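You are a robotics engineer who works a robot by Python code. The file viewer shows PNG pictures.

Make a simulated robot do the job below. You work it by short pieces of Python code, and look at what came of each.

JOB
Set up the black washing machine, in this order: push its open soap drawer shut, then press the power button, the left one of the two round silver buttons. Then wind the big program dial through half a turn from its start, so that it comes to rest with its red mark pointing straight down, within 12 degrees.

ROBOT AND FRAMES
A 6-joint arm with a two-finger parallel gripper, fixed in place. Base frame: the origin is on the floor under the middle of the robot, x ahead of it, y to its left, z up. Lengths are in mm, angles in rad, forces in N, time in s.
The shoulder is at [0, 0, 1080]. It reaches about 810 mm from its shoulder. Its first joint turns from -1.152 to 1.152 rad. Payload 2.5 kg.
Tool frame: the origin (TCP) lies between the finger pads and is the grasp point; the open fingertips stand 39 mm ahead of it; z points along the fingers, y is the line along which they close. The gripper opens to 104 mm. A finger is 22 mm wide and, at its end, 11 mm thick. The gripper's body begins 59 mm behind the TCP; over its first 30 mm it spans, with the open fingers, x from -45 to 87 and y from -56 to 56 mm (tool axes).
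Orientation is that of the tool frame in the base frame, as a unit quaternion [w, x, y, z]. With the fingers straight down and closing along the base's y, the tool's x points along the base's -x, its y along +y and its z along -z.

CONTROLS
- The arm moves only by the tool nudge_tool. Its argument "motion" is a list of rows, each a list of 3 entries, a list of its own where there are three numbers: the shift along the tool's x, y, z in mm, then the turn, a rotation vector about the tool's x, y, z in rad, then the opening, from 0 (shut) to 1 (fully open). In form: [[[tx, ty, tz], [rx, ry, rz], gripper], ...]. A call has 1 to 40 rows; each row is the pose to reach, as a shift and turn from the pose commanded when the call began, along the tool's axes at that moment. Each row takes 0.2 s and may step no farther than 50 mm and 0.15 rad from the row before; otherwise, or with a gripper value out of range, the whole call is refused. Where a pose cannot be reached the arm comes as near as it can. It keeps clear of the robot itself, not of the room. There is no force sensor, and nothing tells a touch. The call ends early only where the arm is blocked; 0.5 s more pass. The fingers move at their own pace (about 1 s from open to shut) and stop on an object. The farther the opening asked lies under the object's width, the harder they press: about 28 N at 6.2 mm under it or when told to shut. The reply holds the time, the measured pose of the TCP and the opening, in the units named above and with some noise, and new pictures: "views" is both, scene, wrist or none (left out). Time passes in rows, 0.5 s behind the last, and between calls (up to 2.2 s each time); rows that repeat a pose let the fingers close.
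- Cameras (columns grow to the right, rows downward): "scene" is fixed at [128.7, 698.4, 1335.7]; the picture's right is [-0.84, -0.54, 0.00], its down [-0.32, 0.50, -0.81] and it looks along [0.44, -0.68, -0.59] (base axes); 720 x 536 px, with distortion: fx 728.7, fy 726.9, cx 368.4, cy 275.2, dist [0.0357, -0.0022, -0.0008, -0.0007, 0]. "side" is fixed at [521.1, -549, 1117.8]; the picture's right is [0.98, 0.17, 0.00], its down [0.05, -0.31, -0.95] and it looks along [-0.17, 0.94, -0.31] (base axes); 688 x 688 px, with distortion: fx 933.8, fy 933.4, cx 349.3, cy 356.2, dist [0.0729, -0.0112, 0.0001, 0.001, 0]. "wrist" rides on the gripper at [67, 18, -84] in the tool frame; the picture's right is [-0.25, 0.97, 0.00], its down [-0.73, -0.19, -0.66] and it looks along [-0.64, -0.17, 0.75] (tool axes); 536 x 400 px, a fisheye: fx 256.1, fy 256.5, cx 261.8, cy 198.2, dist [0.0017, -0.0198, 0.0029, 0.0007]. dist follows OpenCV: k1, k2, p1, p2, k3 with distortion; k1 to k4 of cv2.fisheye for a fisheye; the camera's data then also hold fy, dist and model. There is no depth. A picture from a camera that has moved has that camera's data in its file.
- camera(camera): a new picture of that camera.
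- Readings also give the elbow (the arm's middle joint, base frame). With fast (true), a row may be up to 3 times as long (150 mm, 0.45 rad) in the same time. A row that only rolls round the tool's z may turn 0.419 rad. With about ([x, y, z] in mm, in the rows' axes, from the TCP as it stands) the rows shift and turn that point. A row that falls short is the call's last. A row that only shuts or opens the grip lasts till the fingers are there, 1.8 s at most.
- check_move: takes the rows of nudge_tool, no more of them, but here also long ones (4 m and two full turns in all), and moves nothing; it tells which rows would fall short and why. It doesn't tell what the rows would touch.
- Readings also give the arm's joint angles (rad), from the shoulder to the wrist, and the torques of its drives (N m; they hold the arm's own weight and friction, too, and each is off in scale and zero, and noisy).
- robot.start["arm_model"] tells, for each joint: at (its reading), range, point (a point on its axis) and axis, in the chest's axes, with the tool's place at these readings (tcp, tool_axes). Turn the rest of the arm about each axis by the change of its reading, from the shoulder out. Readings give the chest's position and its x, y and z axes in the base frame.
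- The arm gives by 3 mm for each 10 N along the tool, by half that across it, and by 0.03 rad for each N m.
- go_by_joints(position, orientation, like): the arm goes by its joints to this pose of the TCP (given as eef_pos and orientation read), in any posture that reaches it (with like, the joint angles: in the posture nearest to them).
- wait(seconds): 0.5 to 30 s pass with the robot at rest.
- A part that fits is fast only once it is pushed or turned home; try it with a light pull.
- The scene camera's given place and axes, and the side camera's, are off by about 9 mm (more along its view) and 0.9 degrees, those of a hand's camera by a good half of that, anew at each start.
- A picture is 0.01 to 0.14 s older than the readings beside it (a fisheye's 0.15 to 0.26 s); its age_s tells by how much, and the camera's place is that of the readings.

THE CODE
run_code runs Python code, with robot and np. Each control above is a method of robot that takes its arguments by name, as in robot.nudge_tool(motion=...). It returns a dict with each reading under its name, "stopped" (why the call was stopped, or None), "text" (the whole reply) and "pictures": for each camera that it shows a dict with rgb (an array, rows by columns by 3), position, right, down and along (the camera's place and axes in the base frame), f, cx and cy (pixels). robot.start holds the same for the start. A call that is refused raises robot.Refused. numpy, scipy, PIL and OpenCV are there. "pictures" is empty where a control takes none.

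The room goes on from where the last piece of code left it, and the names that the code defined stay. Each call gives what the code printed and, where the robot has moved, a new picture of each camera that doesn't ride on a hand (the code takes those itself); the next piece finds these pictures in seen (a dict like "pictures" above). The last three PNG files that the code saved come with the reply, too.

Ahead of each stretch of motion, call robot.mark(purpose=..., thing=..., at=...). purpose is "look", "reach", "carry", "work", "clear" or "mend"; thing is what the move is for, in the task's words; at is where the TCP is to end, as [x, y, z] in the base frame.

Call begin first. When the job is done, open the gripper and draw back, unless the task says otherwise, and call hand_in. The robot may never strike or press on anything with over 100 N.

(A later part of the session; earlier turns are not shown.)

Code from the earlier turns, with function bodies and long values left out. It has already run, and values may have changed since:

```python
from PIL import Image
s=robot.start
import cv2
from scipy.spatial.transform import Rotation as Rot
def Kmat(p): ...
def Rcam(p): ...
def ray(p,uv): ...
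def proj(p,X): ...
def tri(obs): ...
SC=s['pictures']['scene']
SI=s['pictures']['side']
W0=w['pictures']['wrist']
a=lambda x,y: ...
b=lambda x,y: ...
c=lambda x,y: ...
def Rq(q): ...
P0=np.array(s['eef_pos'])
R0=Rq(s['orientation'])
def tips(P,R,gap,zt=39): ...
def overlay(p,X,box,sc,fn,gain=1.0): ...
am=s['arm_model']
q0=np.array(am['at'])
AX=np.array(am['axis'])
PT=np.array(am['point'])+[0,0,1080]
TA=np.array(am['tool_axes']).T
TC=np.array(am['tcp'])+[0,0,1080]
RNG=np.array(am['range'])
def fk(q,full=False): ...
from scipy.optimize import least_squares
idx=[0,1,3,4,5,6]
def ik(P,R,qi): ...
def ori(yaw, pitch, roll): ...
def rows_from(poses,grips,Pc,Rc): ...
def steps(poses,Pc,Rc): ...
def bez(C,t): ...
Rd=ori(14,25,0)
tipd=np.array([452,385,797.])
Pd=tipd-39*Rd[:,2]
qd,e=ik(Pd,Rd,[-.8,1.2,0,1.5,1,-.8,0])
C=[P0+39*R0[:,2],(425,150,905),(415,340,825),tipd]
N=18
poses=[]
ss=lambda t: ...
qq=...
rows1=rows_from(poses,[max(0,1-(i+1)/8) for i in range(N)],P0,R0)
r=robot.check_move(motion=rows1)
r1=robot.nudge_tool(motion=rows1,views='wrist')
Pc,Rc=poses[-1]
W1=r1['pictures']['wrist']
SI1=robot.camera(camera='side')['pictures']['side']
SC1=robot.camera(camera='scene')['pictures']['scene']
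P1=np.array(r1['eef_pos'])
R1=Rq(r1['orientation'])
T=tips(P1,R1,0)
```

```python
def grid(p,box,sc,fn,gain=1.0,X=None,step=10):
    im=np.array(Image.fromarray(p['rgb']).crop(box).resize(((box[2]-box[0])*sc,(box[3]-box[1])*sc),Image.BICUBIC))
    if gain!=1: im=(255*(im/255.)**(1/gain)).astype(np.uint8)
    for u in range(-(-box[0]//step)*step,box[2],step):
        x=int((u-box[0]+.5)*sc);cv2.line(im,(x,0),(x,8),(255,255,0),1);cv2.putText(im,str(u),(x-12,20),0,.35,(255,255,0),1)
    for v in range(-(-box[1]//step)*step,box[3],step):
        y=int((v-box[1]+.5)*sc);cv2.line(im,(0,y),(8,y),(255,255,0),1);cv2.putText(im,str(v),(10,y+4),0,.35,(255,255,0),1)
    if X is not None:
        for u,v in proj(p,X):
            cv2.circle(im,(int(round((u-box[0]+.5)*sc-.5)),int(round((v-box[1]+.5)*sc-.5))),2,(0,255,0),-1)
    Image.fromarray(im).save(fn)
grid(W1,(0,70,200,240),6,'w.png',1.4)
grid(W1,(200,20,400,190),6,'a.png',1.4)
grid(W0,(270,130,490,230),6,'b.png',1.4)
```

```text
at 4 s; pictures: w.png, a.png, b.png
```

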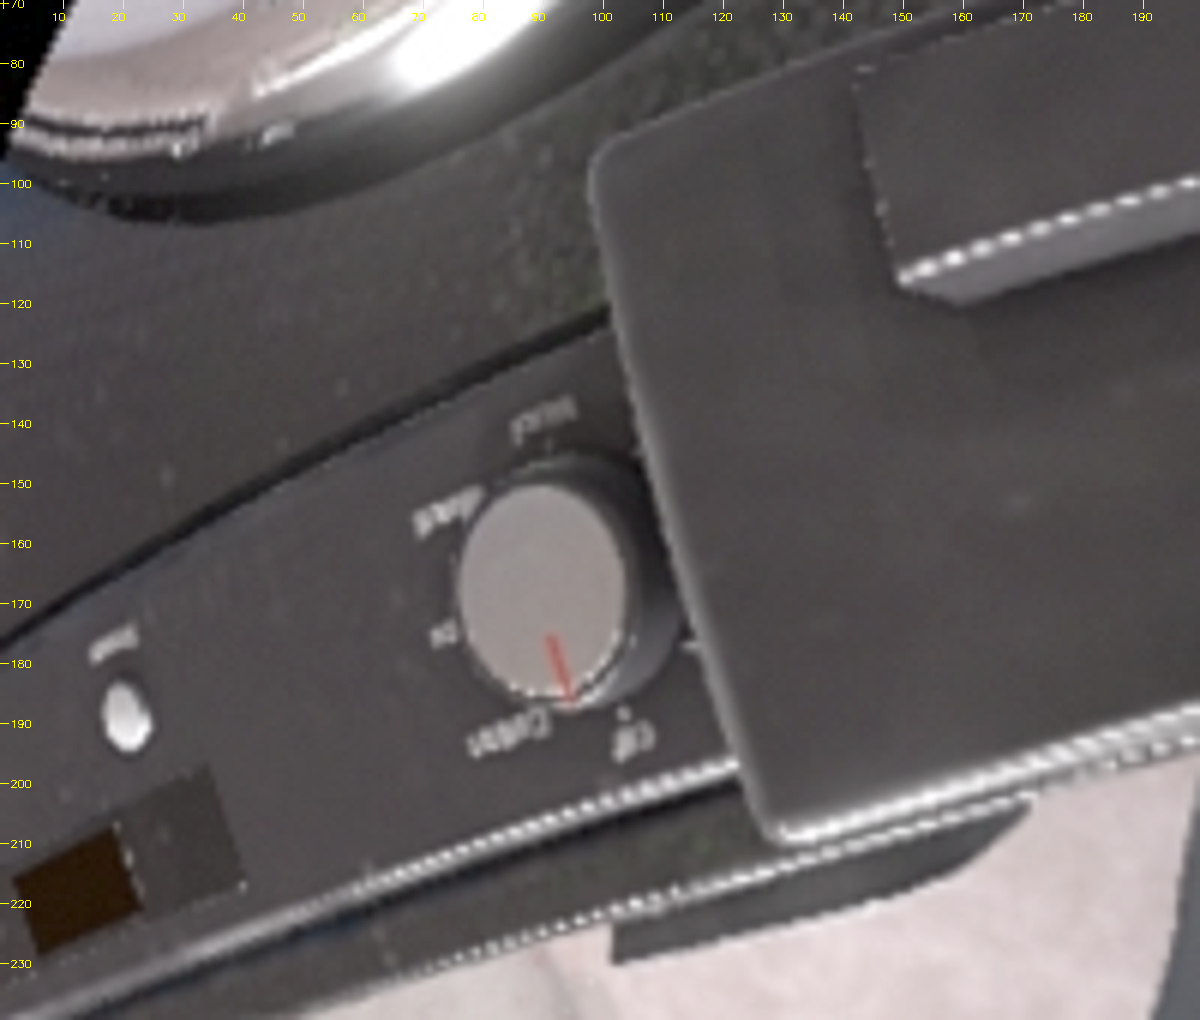

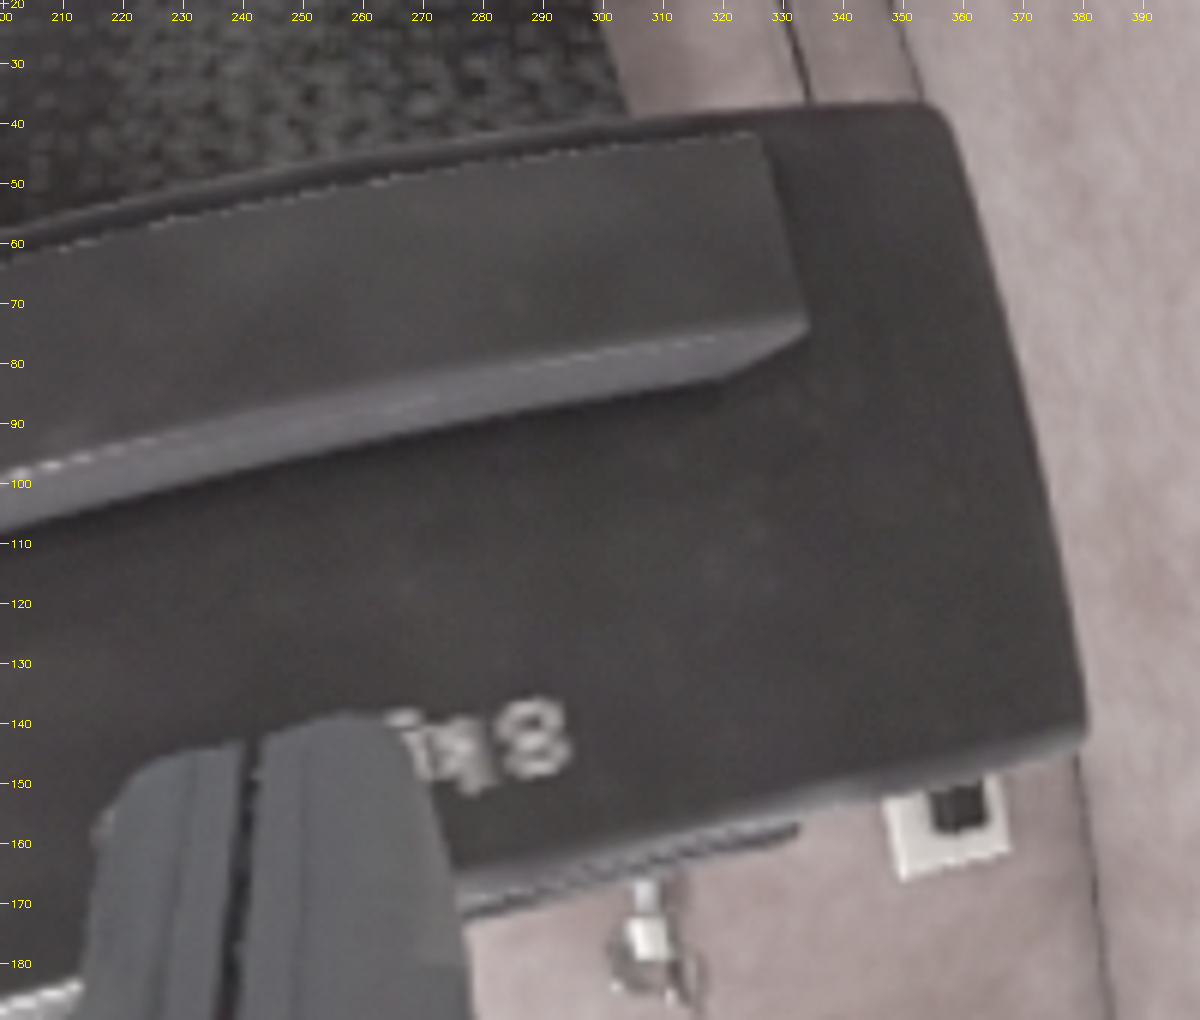

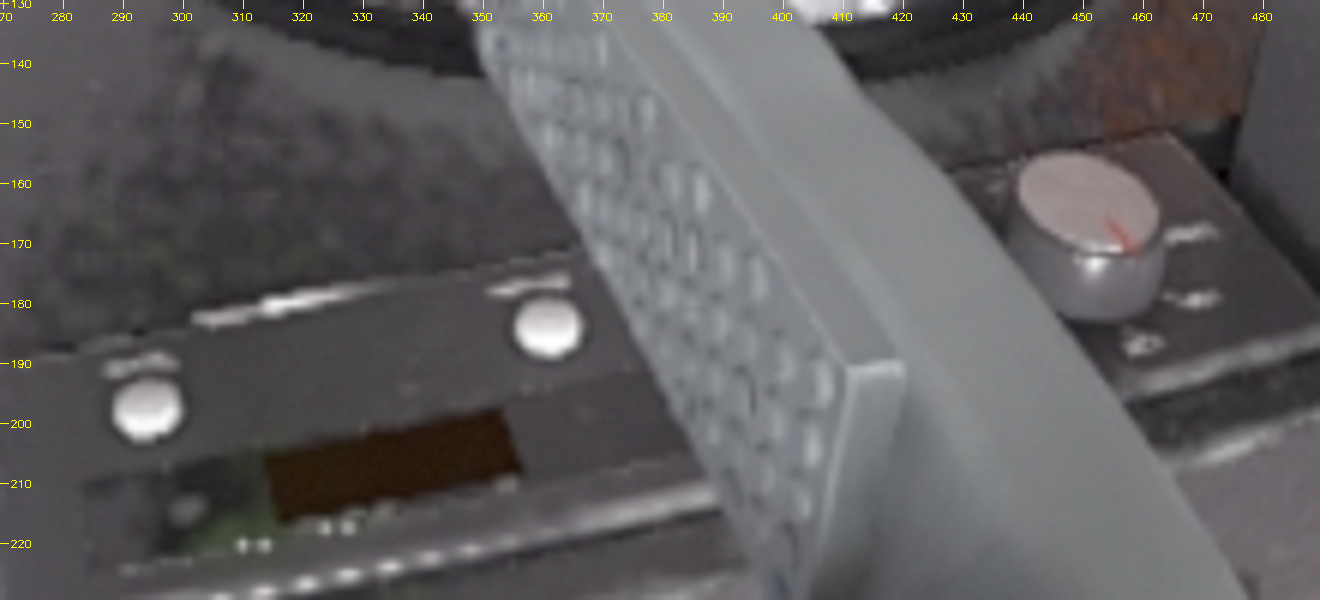

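```python
grid(SC,(230,195,390,345),8,'w.png',1.4)
grid(SI,(575,425,688,688),6,'a.png',1.5)
grid(SC,(170,340,310,536),7,'b.png',1.4)
```

```text
at 4 s; pictures: w.png, a.png, b.png
```

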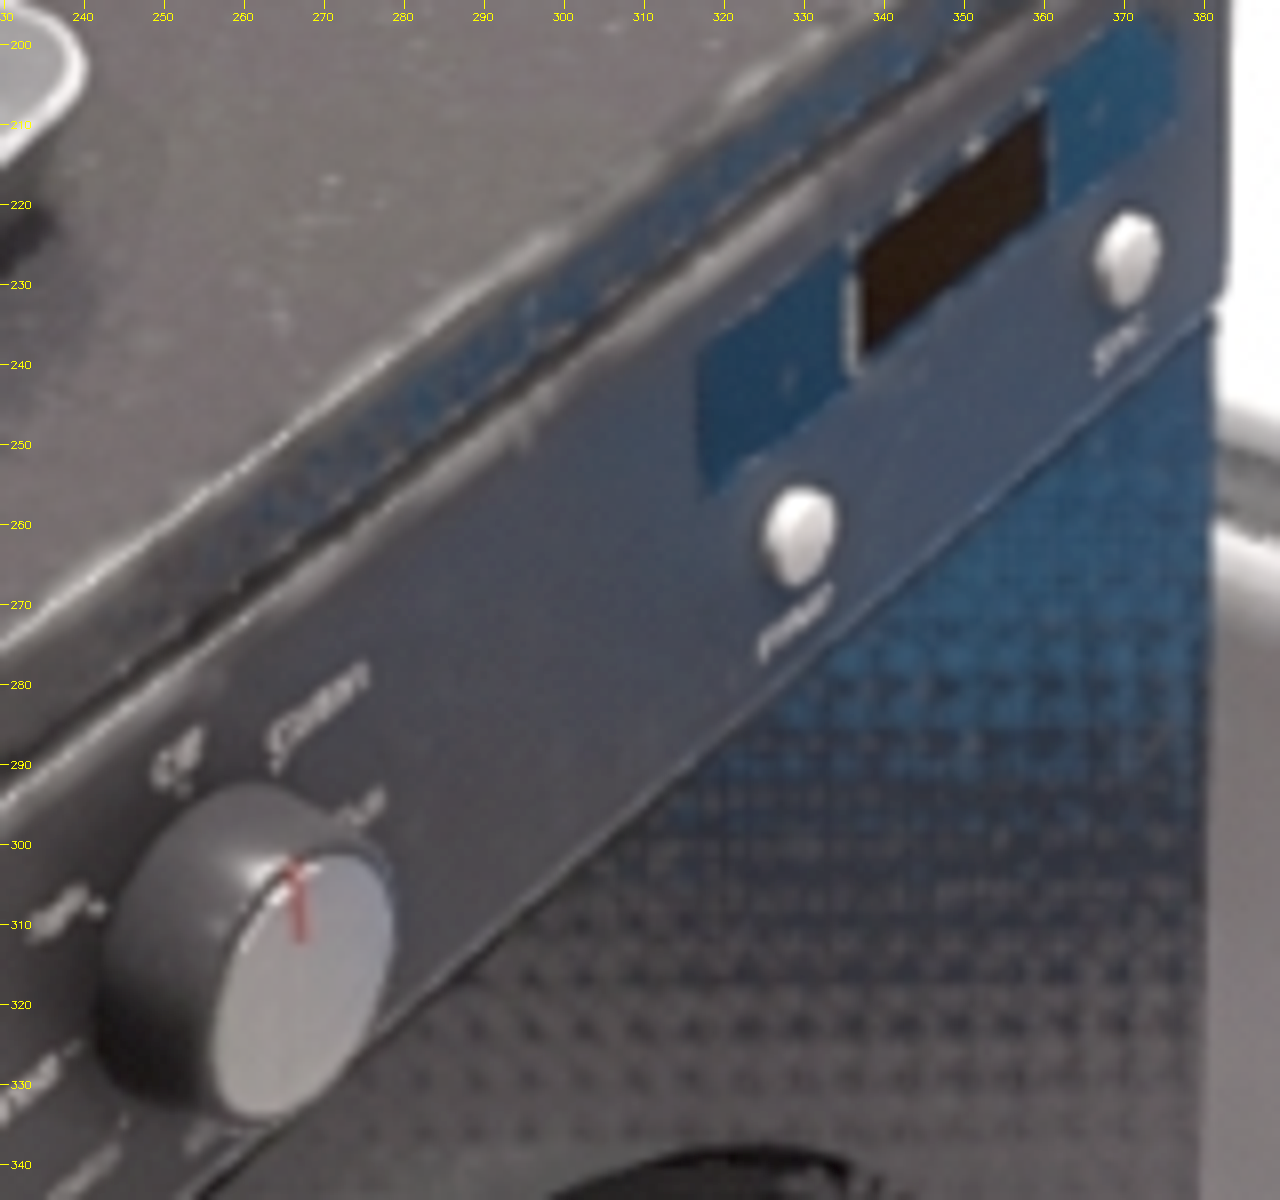

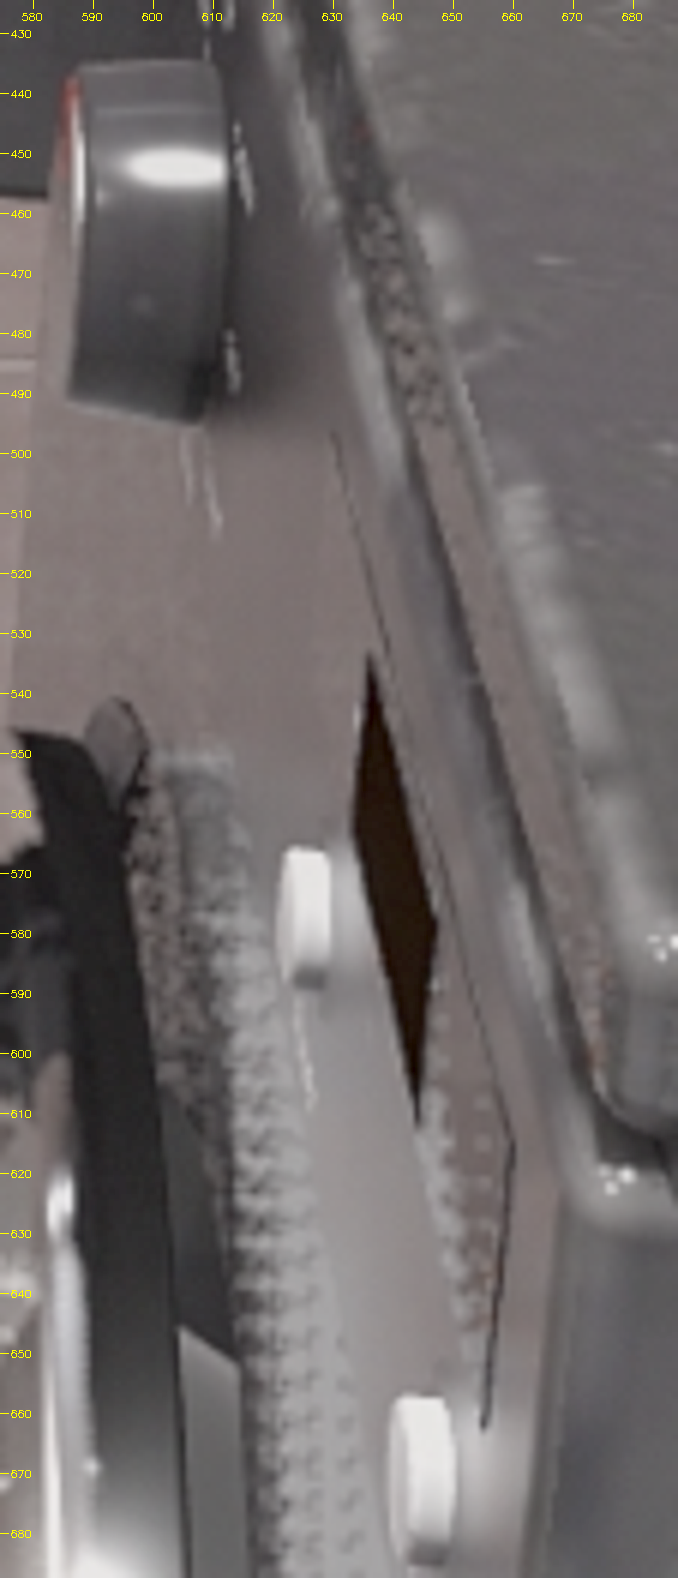

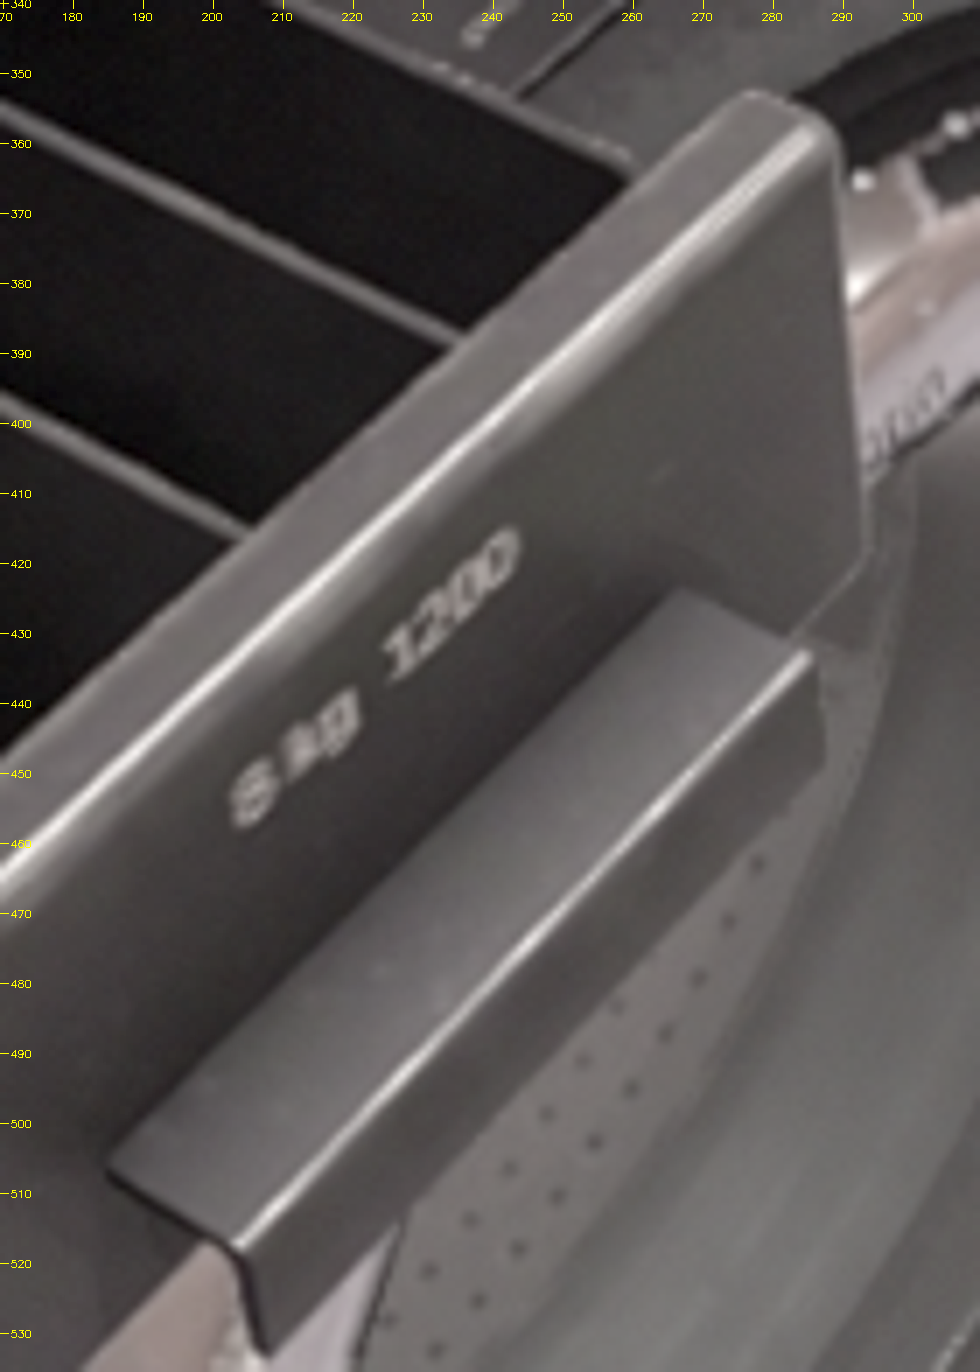

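```python
grid(SI1,(295,270,465,440),7,'w.png',1.3)
grid(SC1,(265,385,425,525),7,'a.png',1.3)
grid(W0,(90,90,390,290),4,'b.png',1.3)
```

```text
at 4 s; pictures: w.png, a.png, b.png
```

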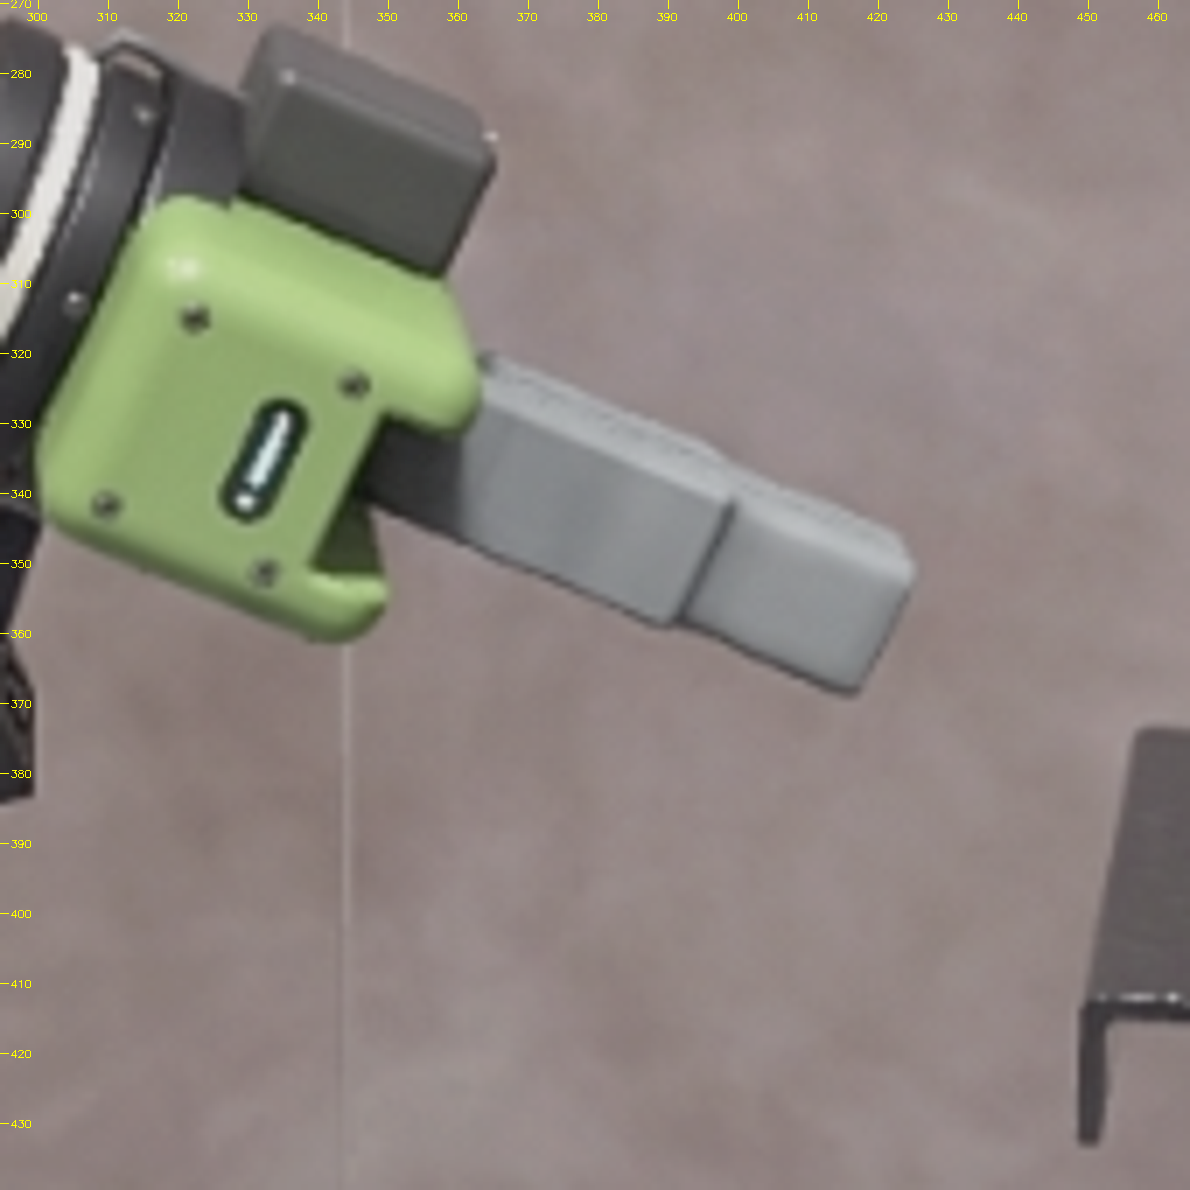

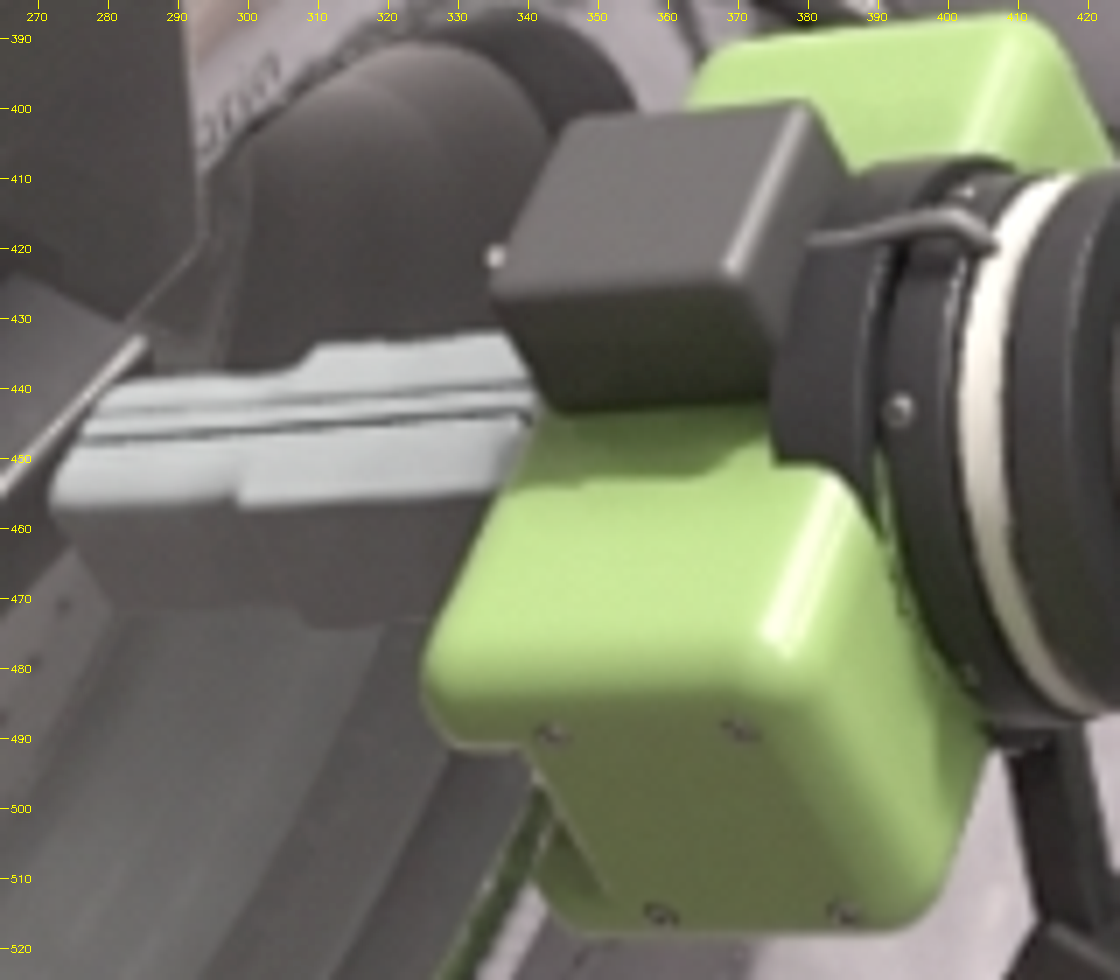

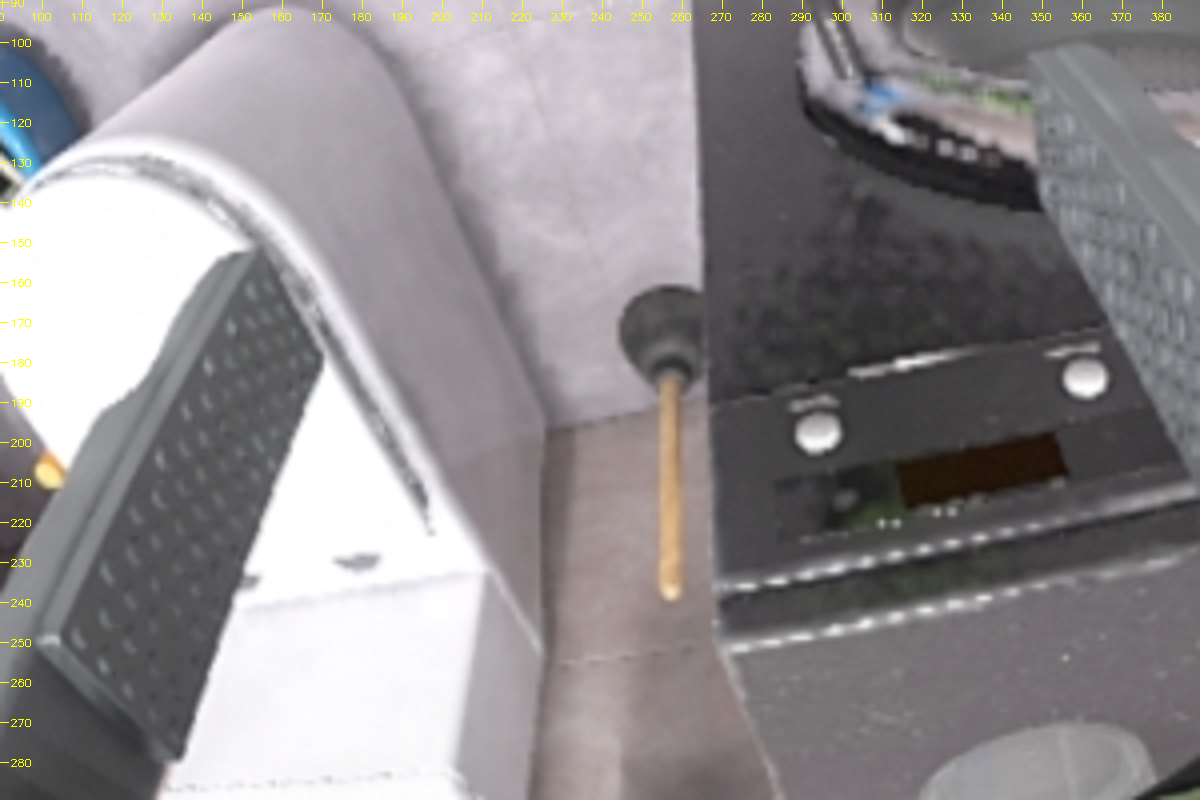

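```python
CAMP=R0.T@(W0['position']-P0);CAMR=R0.T@Rcam(W0);print(CAMP, R1.T@(W1['position']-P1))
PO={0:(P0,R0),1:(P1,R1)}
WP={0:W0,1:W1}
un=lambda ox,oy,sc,x,y:(ox+(x+.5)/sc-.5,oy+(y+.5)/sc-.5)
OBS={ # name: {cam: uv}
'dial':{'sc':(267.4,317.6),'si':(585.3,464.3),0:(451,163.3),1:(89.8,168.2)},
'red':{'sc':(267.0,312.2),'si':(584.5,454.5),0:(454.2,165.7),1:(91.5,175.3)},
'power':{'sc':(330.4,261.8),'si':(622.6,577.2),0:(361,183.4),1:(20.3,189.0)},
'start':{'sc':(371.2,227.2),'si':(641.6,671),0:(294.2,197)},
'dTL':{'sc':(336.8,226.5),'si':(636.3,533),0:(356.7,208.2),1:(22.8,221)},
'dBL':{'sc':(337.5,239.5),'si':(633.3,563),0:(353,197.3),1:(18.3,207.3)},
'dTR':{'sc':(360,207.7),'si':(647.3,579),0:(316,216.5),1:(6,228.7)},
'dBR':{'sc':(360.3,220.5),'si':(644.2,612.5),0:(313.7,205.3),1:(1.5,215.7)},
'hTR':{'sc':(285.3,432.7),'si':(449.3,412.3),1:(149.3,116)},
'hTL':{'sc':(203.7,518.2),'si':(457,374),1:(334.3,73.3)},
'hBR':{'sc':(287.5,448.5),'si':(449,433),1:(141.5,81.5)},
'hBL':{'sc':(208.2,533.3),1:(325.5,41.5)},
'hrR':{'sc':(267,423.5),1:(159.5,120.3)},
'hrL':{'sc':(184.8,506.3),1:(320,82.3)},
'8':{'sc':(205.5,453.3),1:(288.3,142.5)},
'offdot':{'sc':(252.4,293),1:(103.6,188.3)},
}
# tool marks: (camera, pose, kind, sx, sy, uv, sigma)
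TO=[]
for k,sx,uv in [('b',1,(352,266)),('b',-1,(538,268)),('f',1,(357,421)),('f',-1,(539,425))]: TO.append(('si',0,k,sx,-1,un(140,60,3,*uv),.7))
for k,sx,uv in [('b',-1,(322.4,315)),('f',-1,(345.2,324.5)),('b',1,(309.8,341.6)),('f',1,(332.4,351.2))]: TO.append(('si',1,k,sx,-1,uv,.7))
for k,sx,uv in [('b',-1,(216,247)),('b',1,(348,274)),('f',-1,(205,362)),('f',1,(335,387))]: TO.append(('sc',0,k,sx,1,un(450,0,5,*uv),.7))
for k,sx,uv in [('f',-1,(343.5,489.2)),('b',-1,(370.3,488.6)),('f',1,(359,515.2)),('b',1,(385.3,514.9))]: TO.append(('sc',1,k,sx,1,uv,.7))
TO+=[('w',0,'o',1,-1,(153,151.5),1),('w',0,'o',-1,-1,(170.7,178.5),1),('w',0,'o',1,1,(346.7,104),1),('w',0,'o',-1,1,(349.3,139),1),
('si',0,'o',1,1,(316.6,360.8),1),('si',0,'o',-1,1,(350.2,362.6),1),('sc',0,'o',-1,-1,(520.5,136.4),1),('sc',0,'o',1,-1,(536,140),1),
('w',1,'c',1,0,(241,142.2),1),('sc',1,'c',-1,0,(276,447.5),1.5),('si',1,'c',-1,0,(424,347.5),1.5)]
def mk(p,pos,R):
    d=dict(p);d['position']=pos;d['right'],d['down'],d['along']=R.T;return d
rv=lambda v:Rot.from_rotvec(v).as_matrix()
def cams(x,po):
    C={'sc':mk(SC,SC['position']+x[0:3],rv(x[3:6])@Rcam(SC)),'si':mk(SI,SI['position']+x[6:9],rv(x[9:12])@Rcam(SI))}
    for k,(P,R) in po.items(): C[k]=mk(W0,P+R@(CAMP+x[12:15]),R@rv(x[15:18])@CAMR)
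    return C
def BA(verbose=True):
    names=list(OBS);ks=list(PO);n0=24+6*len(ks)
    C=cams(np.zeros(18),PO)
    x0=np.r_[np.zeros(18),15,55,-95,-70,10.5,18,np.zeros(6*len(ks)),np.concatenate([tri([(C[c],uv) for c,uv in OBS[n].items()])[0] for n in names])]
    def unpack(x):
        po={k:(PO[k][0]+x[24+6*i:27+6*i],rv(x[27+6*i:30+6*i])@PO[k][1]) for i,k in enumerate(ks)}
        return po,cams(x,po)
    def f(x,show=False):
        po,C=unpack(x);res=[x[0:3]/7,x[3:6]/.011,x[6:9]/7,x[9:12]/.011,x[12:15]/4,x[15:18]/.007]
        for i in range(len(ks)): res+=[x[24+6*i:27+6*i]/.5,x[27+6*i:30+6*i]/.002]
        for i,n in enumerate(names):
            X=x[n0+3*i:n0+3*i+3];e=[proj(C[c],X)[0]-uv for c,uv in OBS[n].items()]
            res+=[q/.6 for q in e]
            if show: print(n,X.round(1),np.round(np.ravel(e),1))
        sx_,sy_,zb,zf,px,zc=x[18:24]
        for cam,k,kind,sx,sy,uv,sg in TO:
            t={'b':(sx*sx_,sy*sy_,zb),'f':(sx*sx_,sy*sy_,zf),'o':(sx*px,sy*51.9,39),'c':(sx*px,0,zc)}[kind]
            e=proj(C[k if cam=='w' else cam],po[k][0]+po[k][1]@np.array(t))[0]-uv;res.append(e/sg)
            if show and np.abs(e).max()>1: print(cam,k,kind,sx,sy,e)
        return np.concatenate(res)
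    r=least_squares(f,x0,loss='soft_l1',x_scale='jac');x=r.x
    if verbose: f(x,True);print(x[:24].reshape(-1,6),r.cost)
    cov=np.linalg.inv(r.jac.T@r.jac);sd=np.sqrt(np.diag(cov))
    X={n:x[n0+3*i:n0+3*i+3] for i,n in enumerate(names)}
    print('sd',{n:sd[n0+3*i:n0+3*i+3].round(1) for i,n in enumerate(names) if n in('dial','power')},sd[23])
    return x,unpack(x)[1],X
xb,CB,XB=BA()
```

```text
[ 68.8  17.2 -84.4] [ 67.03   19.691 -84.448]
dial [596.4 205.7 776.5] [-0.1  0.   0.1 -0.4 -0.1 -0.  -0.6 -0.3]
red [595.1 206.3 785.4] [ 0.2  0.3  0.2 -0.5 -0.   0.2 -0.4 -0.3]
power [613.   51.2 761.1] [-0.  -0.   0.2  0.   0.4 -0.2 -0.5  0.1]
start [613.2 -53.9 761. ] [ 0.3  0.   0.1 -0.   0.1 -0.2]
dTL [615.6  30.4 807.5] [-0.1 -0.6 -0.3  0.3  0.3  0.2  0.2 -0.1]
dBL [615.6  30.3 785.1] [-0.4  0.1 -0.2  0.  -0.3  0.3  0.  -0. ]
dTR [615.5 -27.4 807.7] [ 0.1 -0.4 -0.1  0.3  0.8  0.2  0.1 -0.1]
dBR [615.7 -28.2 784.8] [ 0.1  0.3  0.  -0.  -0.   0.2 -0.   0.1]
hTR [471.6 331.1 765.9] [ 0.1  0.9  0.4 -0.1 -0.1  0.2]
hTL [471.6 450.4 765.9] [ 0.1  0.5  0.1 -0.2 -0.2  0.1]
hBR [471.5 331.  742.9] [-0.5  0.1 -0.3  0.1 -0.1  0.2]
hBL [470.4 449.9 743.5] [ 0.   0.4 -0.2  0.2]
hrR [495.3 331.3 767.1] [ 0.  -0.1  0.  -0. ]
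hrL [495.6 449.6 767. ] [ 0.  -1.1  0.3 -0.4]
8 [495.3 415.2 805.8] [ 0.2 -0.7  0.3 -0.3]
offdot [615.5 206.4 806.5] [-0.  0. -0.  0.]
w 0 o 1 -1 [ 2.872 -1.113]
w 0 o -1 -1 [1.003 0.427]
w 0 o 1 1 [-2.149 -0.491]
w 0 o -1 1 [-1.377  0.168]
si 1 c -1 0 [0.217 2.249]
[[  -1.259   11.849    2.114   -0.002    0.      -0.004]
 [   0.567   -8.593    1.608   -0.002   -0.004   -0.002]
 [  -6.934    4.557    5.201   -0.004   -0.008   -0.   ]
 [  14.968   56.96  -103.29   -78.887   10.502   20.332]] 25.505948008447383
sd {'dial': array([1.1, 1. , 1.1]), 'power': array([1.3, 1.1, 1.3])} 1.0229603595289865
at 4 s; pictures: none, as the robot has not moved
```

```python
def go(poses,grips,views='none',check=True):
    global Pc,Rc
    if np.isscalar(grips): grips=[grips]*len(poses)
    rows=rows_from(poses,grips,Pc,Rc)
    if check:
        t=robot.check_move(motion=rows)['text']
        if 'every row is in reach' not in t: print('NOT MOVED',t);return None
    r=robot.nudge_tool(motion=rows,views=views);print(r['text'])
    Pc,Rc=poses[-1]
    print('err',np.array(r['eef_pos'])-Pc,Rot.from_matrix(Rq(r['orientation'])@Rc.T).as_rotvec())
    return r
path=[(430,381,807),(446,386,800),(460,388,797),(472,388,797),(486,388,797),(503,388,797),(521,388,797),(539,388,797),(556,388,797),(570,388,797),(581,388,797),(589,388,797),(594,388,797),(597,388,797)]
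robot.mark(purpose='work',thing='soap drawer',at=[597,388,797])
r2=go([(np.array(p,float),Rc) for p in path],0,'wrist')
W2=r2['pictures']['wrist'];SI2=robot.camera(camera='side')['pictures']['side'];SC2=robot.camera(camera='scene')['pictures']['scene']
grid(SI2,(500,280,688,520),5,'a.png',1.5);grid(SC2,(0,280,300,536),4,'b.png',1.5);grid(W2,(0,0,536,400),2,'w.png',1.3,step=50)
```

```text
t: 7.2
eef_pos: [591.4, 388.3, 797.6]
orientation: [0.534, -0.103, 0.836, 0.066]
finger_gap: 0.1
joint angles: [-0.695, 1.527, 0.0, 0.874, 1.044, -0.616, -0.454]
joint torques: [4.21, -13.38, 0.12, -5.35, -0.58, -1.23, 0.13]
elbow: [255.4, 211.1, 1070.9]
joints allow a turn about the tool's z of: [3.491, -2.443]
chest position: [-0.5, -0.5, 1080.3]
chest axes: [[1.0, 0.0, 0.0004], [0.0, 1.0, 0.0001], [-0.0004, -0.0001, 1.0]]
err [-5.6  0.3  0.6] [ 0.001 -0.002  0.001]
at 7 s; pictures: scene, side, a.png, b.png, w.png
```

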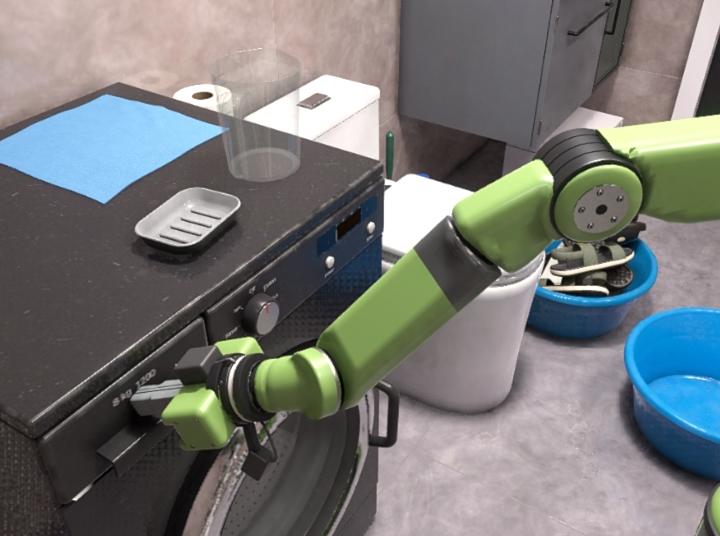

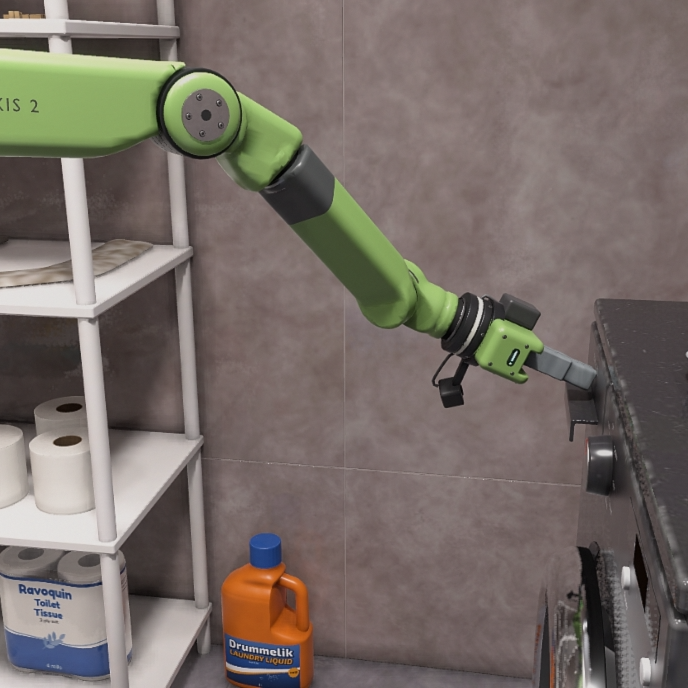

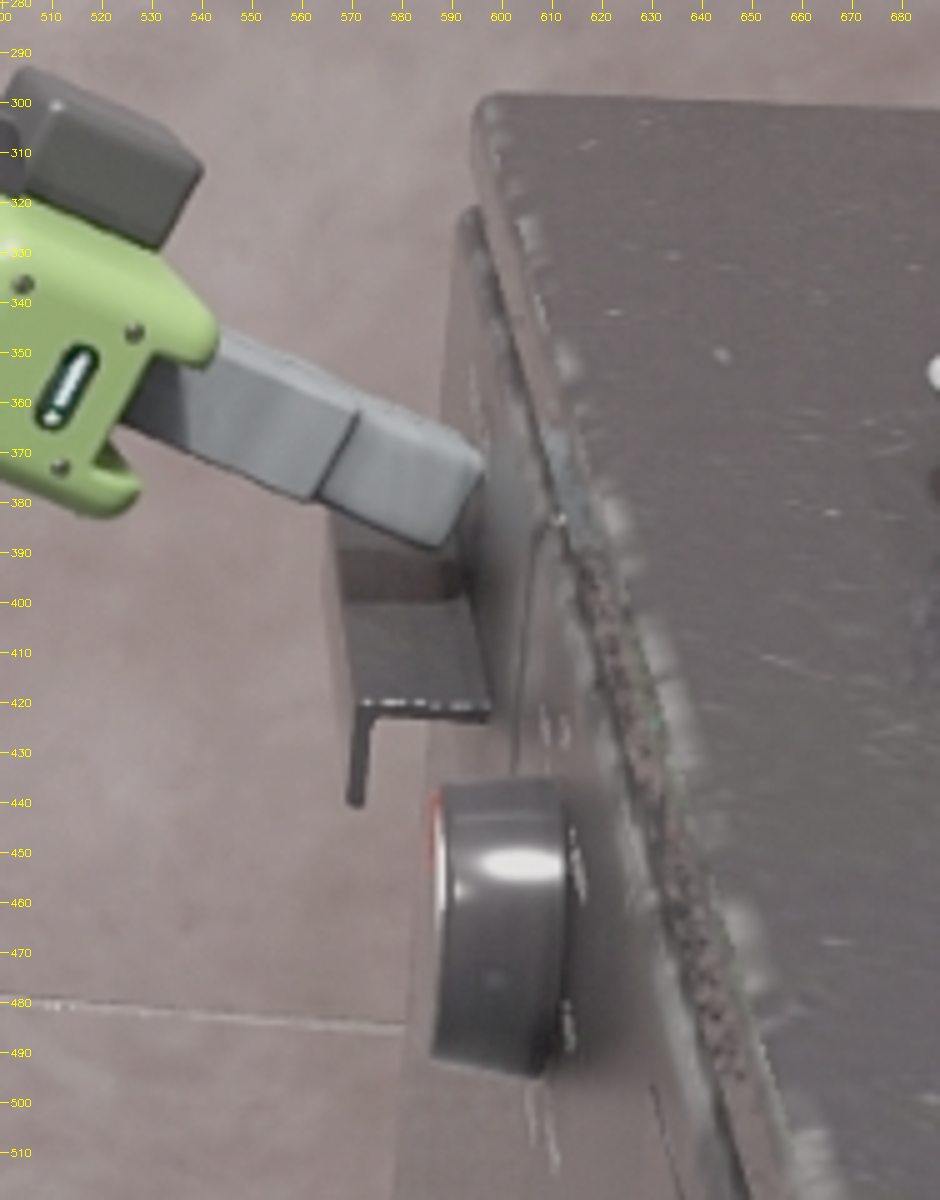

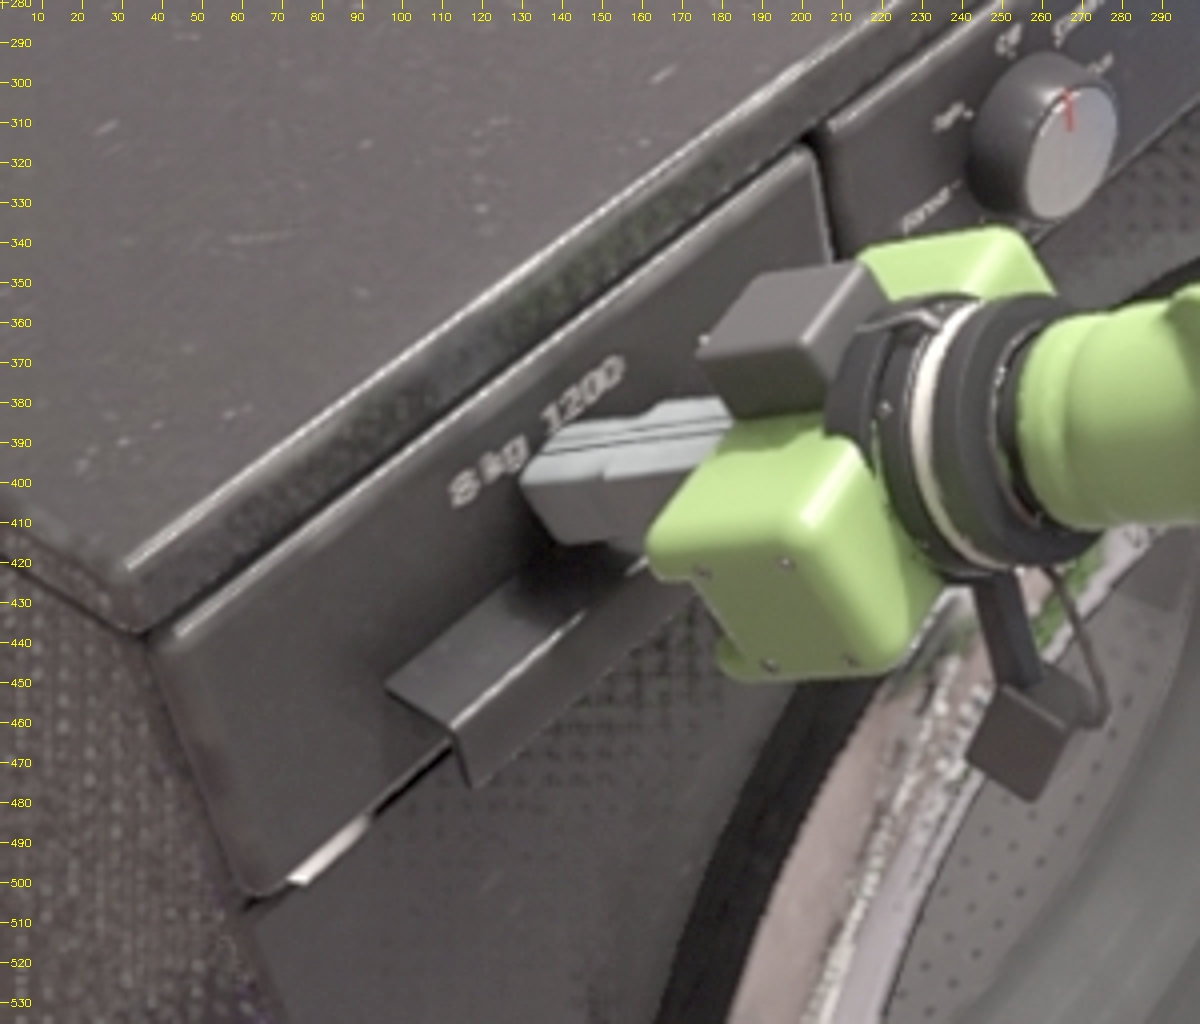

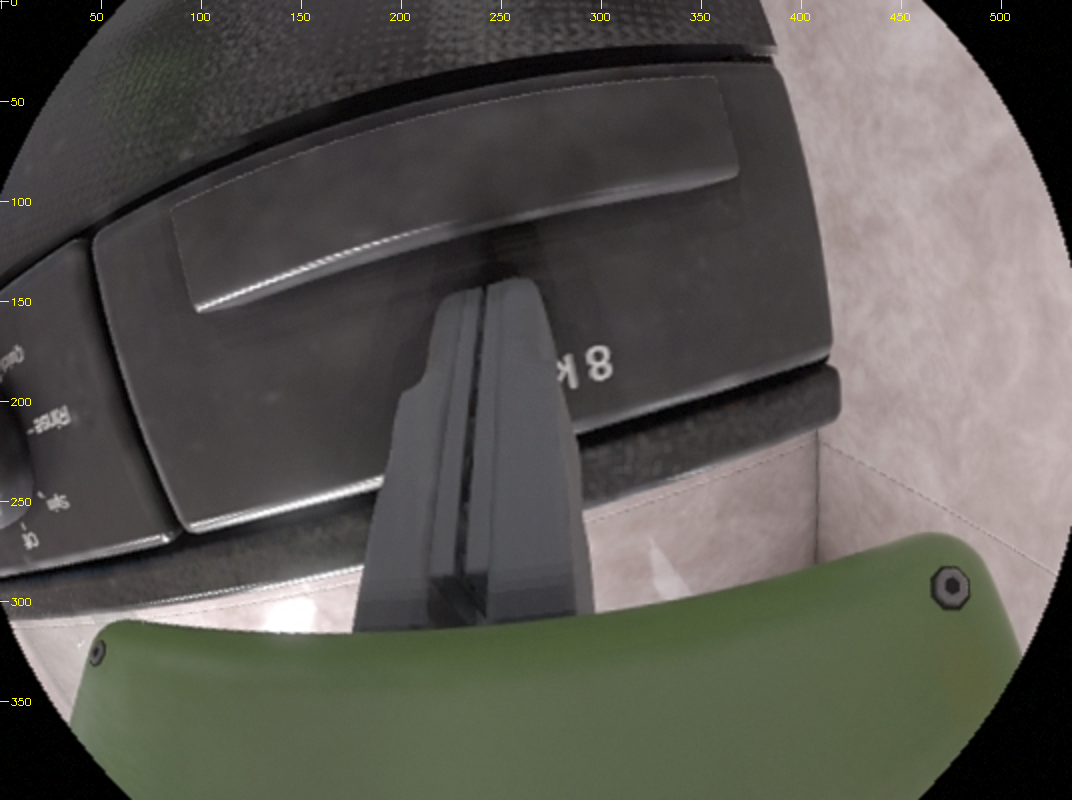

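```python
def onplane(p,uv,ax,val):
    o,d=ray(p,uv);return o+d*(val-o[ax])/d[ax]
print('handle TR',onplane(CB['si'],(570.6,419.7),1,331),'root',onplane(CB['si'],(597.5,421),1,331.3))
print('8',onplane(CB['sc'],(115.5,402),2,805.8),'rootL',onplane(CB['sc'],(96,450.3),2,767))
for uv in [(575,547),(548,560),(540,620),(533,685)]: print(uv,onplane(CB['si'],uv,1,198),onplane(CB['si'],uv,1,60))
print('door top',onplane(CB['sc'],(320,339),0,610),onplane(CB['sc'],(355,365),0,575))
print('door handle',tri([(CB['sc'],(394,392)),(CB[0],(291,77))]))
print('button back',onplane(CB['si'],(629.5,575),1,44),onplane(CB['si'],(622.6,577.2),1,51.2))
print('dial',[onplane(CB['si'],uv,1,205.7) for uv in [(587.5,436),(585.7,491.7),(610,434.5),(607.5,495)]])
def slerp(Ra,Rb,t): return Ra@rv(t*Rot.from_matrix(Ra.T@Rb).as_rotvec())
qn=np.array(r2['joint angles'])
Pb=np.array([572,51.2,761.]);N=16;poses=[]
Cb=[Pc,(520,385,803),(500,300,800),(500,55,765),(535,51.2,761),Pb]
for i in range(1,N+1):
    t=ss(i/N);u=np.clip((t-.1)/.8,0,1);u=3*u*u-2*u**3
    R=ori(14*(1-u),25*(1-u),-30*u);P=bez(Cb,t);poses.append((P,R));qn,e=ik(P,R,qn);print(i,P,qn,round(e,2))
print(steps(poses,Pc,Rc).T)
print(robot.check_move(motion=rows_from(poses,[0]*N,Pc,Rc))['text'])
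```

```text
handle TR [590.859 331.    766.699] root [616.536 331.3   767.15 ]
8 [614.666 415.768 805.8  ] rootL [615.442 449.647 767.   ]
(575, 547) [592.787 198.    699.837] [579.798  60.    776.467]
(548, 560) [570.651 198.    684.423] [561.704  60.    763.868]
(540, 620) [567.386 198.    622.576] [559.036  60.    713.317]
(533, 685) [565.067 198.    552.853] [557.141  60.    656.327]
door top [610.     87.042 648.21 ] [575.     50.52  586.394]
door handle (array([523.745,  -6.314, 500.556]), [14.6, 14.6])
button back [616.263  44.    767.607] [612.933  51.2   761.097]
dial [array([596.084, 205.7  , 802.576]), array([598.603, 205.7  , 750.269]), array([614.272, 205.7  , 805.422]), array([616.926, 205.7  , 748.859])]
1 [583.563 386.298 797.973] [-0.705  1.502  0.     0.942  1.022 -0.654 -0.396] 0.0
2 [568.48  380.609 798.769] [-0.716  1.457  0.     1.064  0.973 -0.721 -0.286] 0.0
3 [553.377 368.577 798.961] [-0.718  1.412  0.     1.196  0.921 -0.802 -0.169] 0.0
4 [539.622 348.275 798.124] [-0.71   1.378  0.     1.332  0.877 -0.916 -0.057] 0.0
5 [528.249 318.905 795.956] [-0.686  1.36   0.     1.465  0.848 -1.065  0.045] 0.0
6 [519.959 281.292 792.385] [-0.642  1.364  0.     1.582  0.838 -1.245  0.129] 0.0
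7 [515.134 237.981 787.621] [-0.577  1.39   0.     1.671  0.845 -1.441  0.192] 0.0
8 [513.875 192.819 782.125] [-0.494  1.435  0.     1.721  0.86  -1.633  0.233] 0.0
9 [516.013 150.136 776.507] [-0.402  1.488  0.     1.73   0.873 -1.797  0.247] 0.0
10 [521.135 113.738 771.377] [-0.315  1.539  0.     1.706  0.876 -1.913  0.237] 0.0
11 [528.61   86.041 767.203] [-0.244  1.581  0.     1.66   0.864 -1.975  0.208] 0.0
12 [537.639  67.615 764.208] [-0.196  1.61   0.     1.607  0.841 -1.989  0.17 ] 0.0
13 [547.328  57.28  762.359] [-0.166  1.628  0.     1.557  0.809 -1.968  0.132] 0.0
14 [556.788  52.72  761.42 ] [-0.15   1.635  0.     1.517  0.773 -1.925  0.101] 0.0
15 [565.223  51.365 761.067] [-0.143  1.639  0.     1.482  0.744 -1.882  0.075] 0.0
16 [572.   51.2 761. ] [-0.14   1.642  0.     1.454  0.725 -1.847  0.054] 0.0
[[13.579 16.141 19.31  24.537 31.57  38.681 43.839 45.512 43.104 37.113
  28.99  20.737 14.287 10.543  8.551  6.779]
 [ 0.     0.     0.005  0.025  0.048  0.07   0.087  0.098  0.1    0.092
   0.075  0.053  0.028  0.005  0.     0.   ]]
every row is in reach
at 7 s; pictures: scene, side
```

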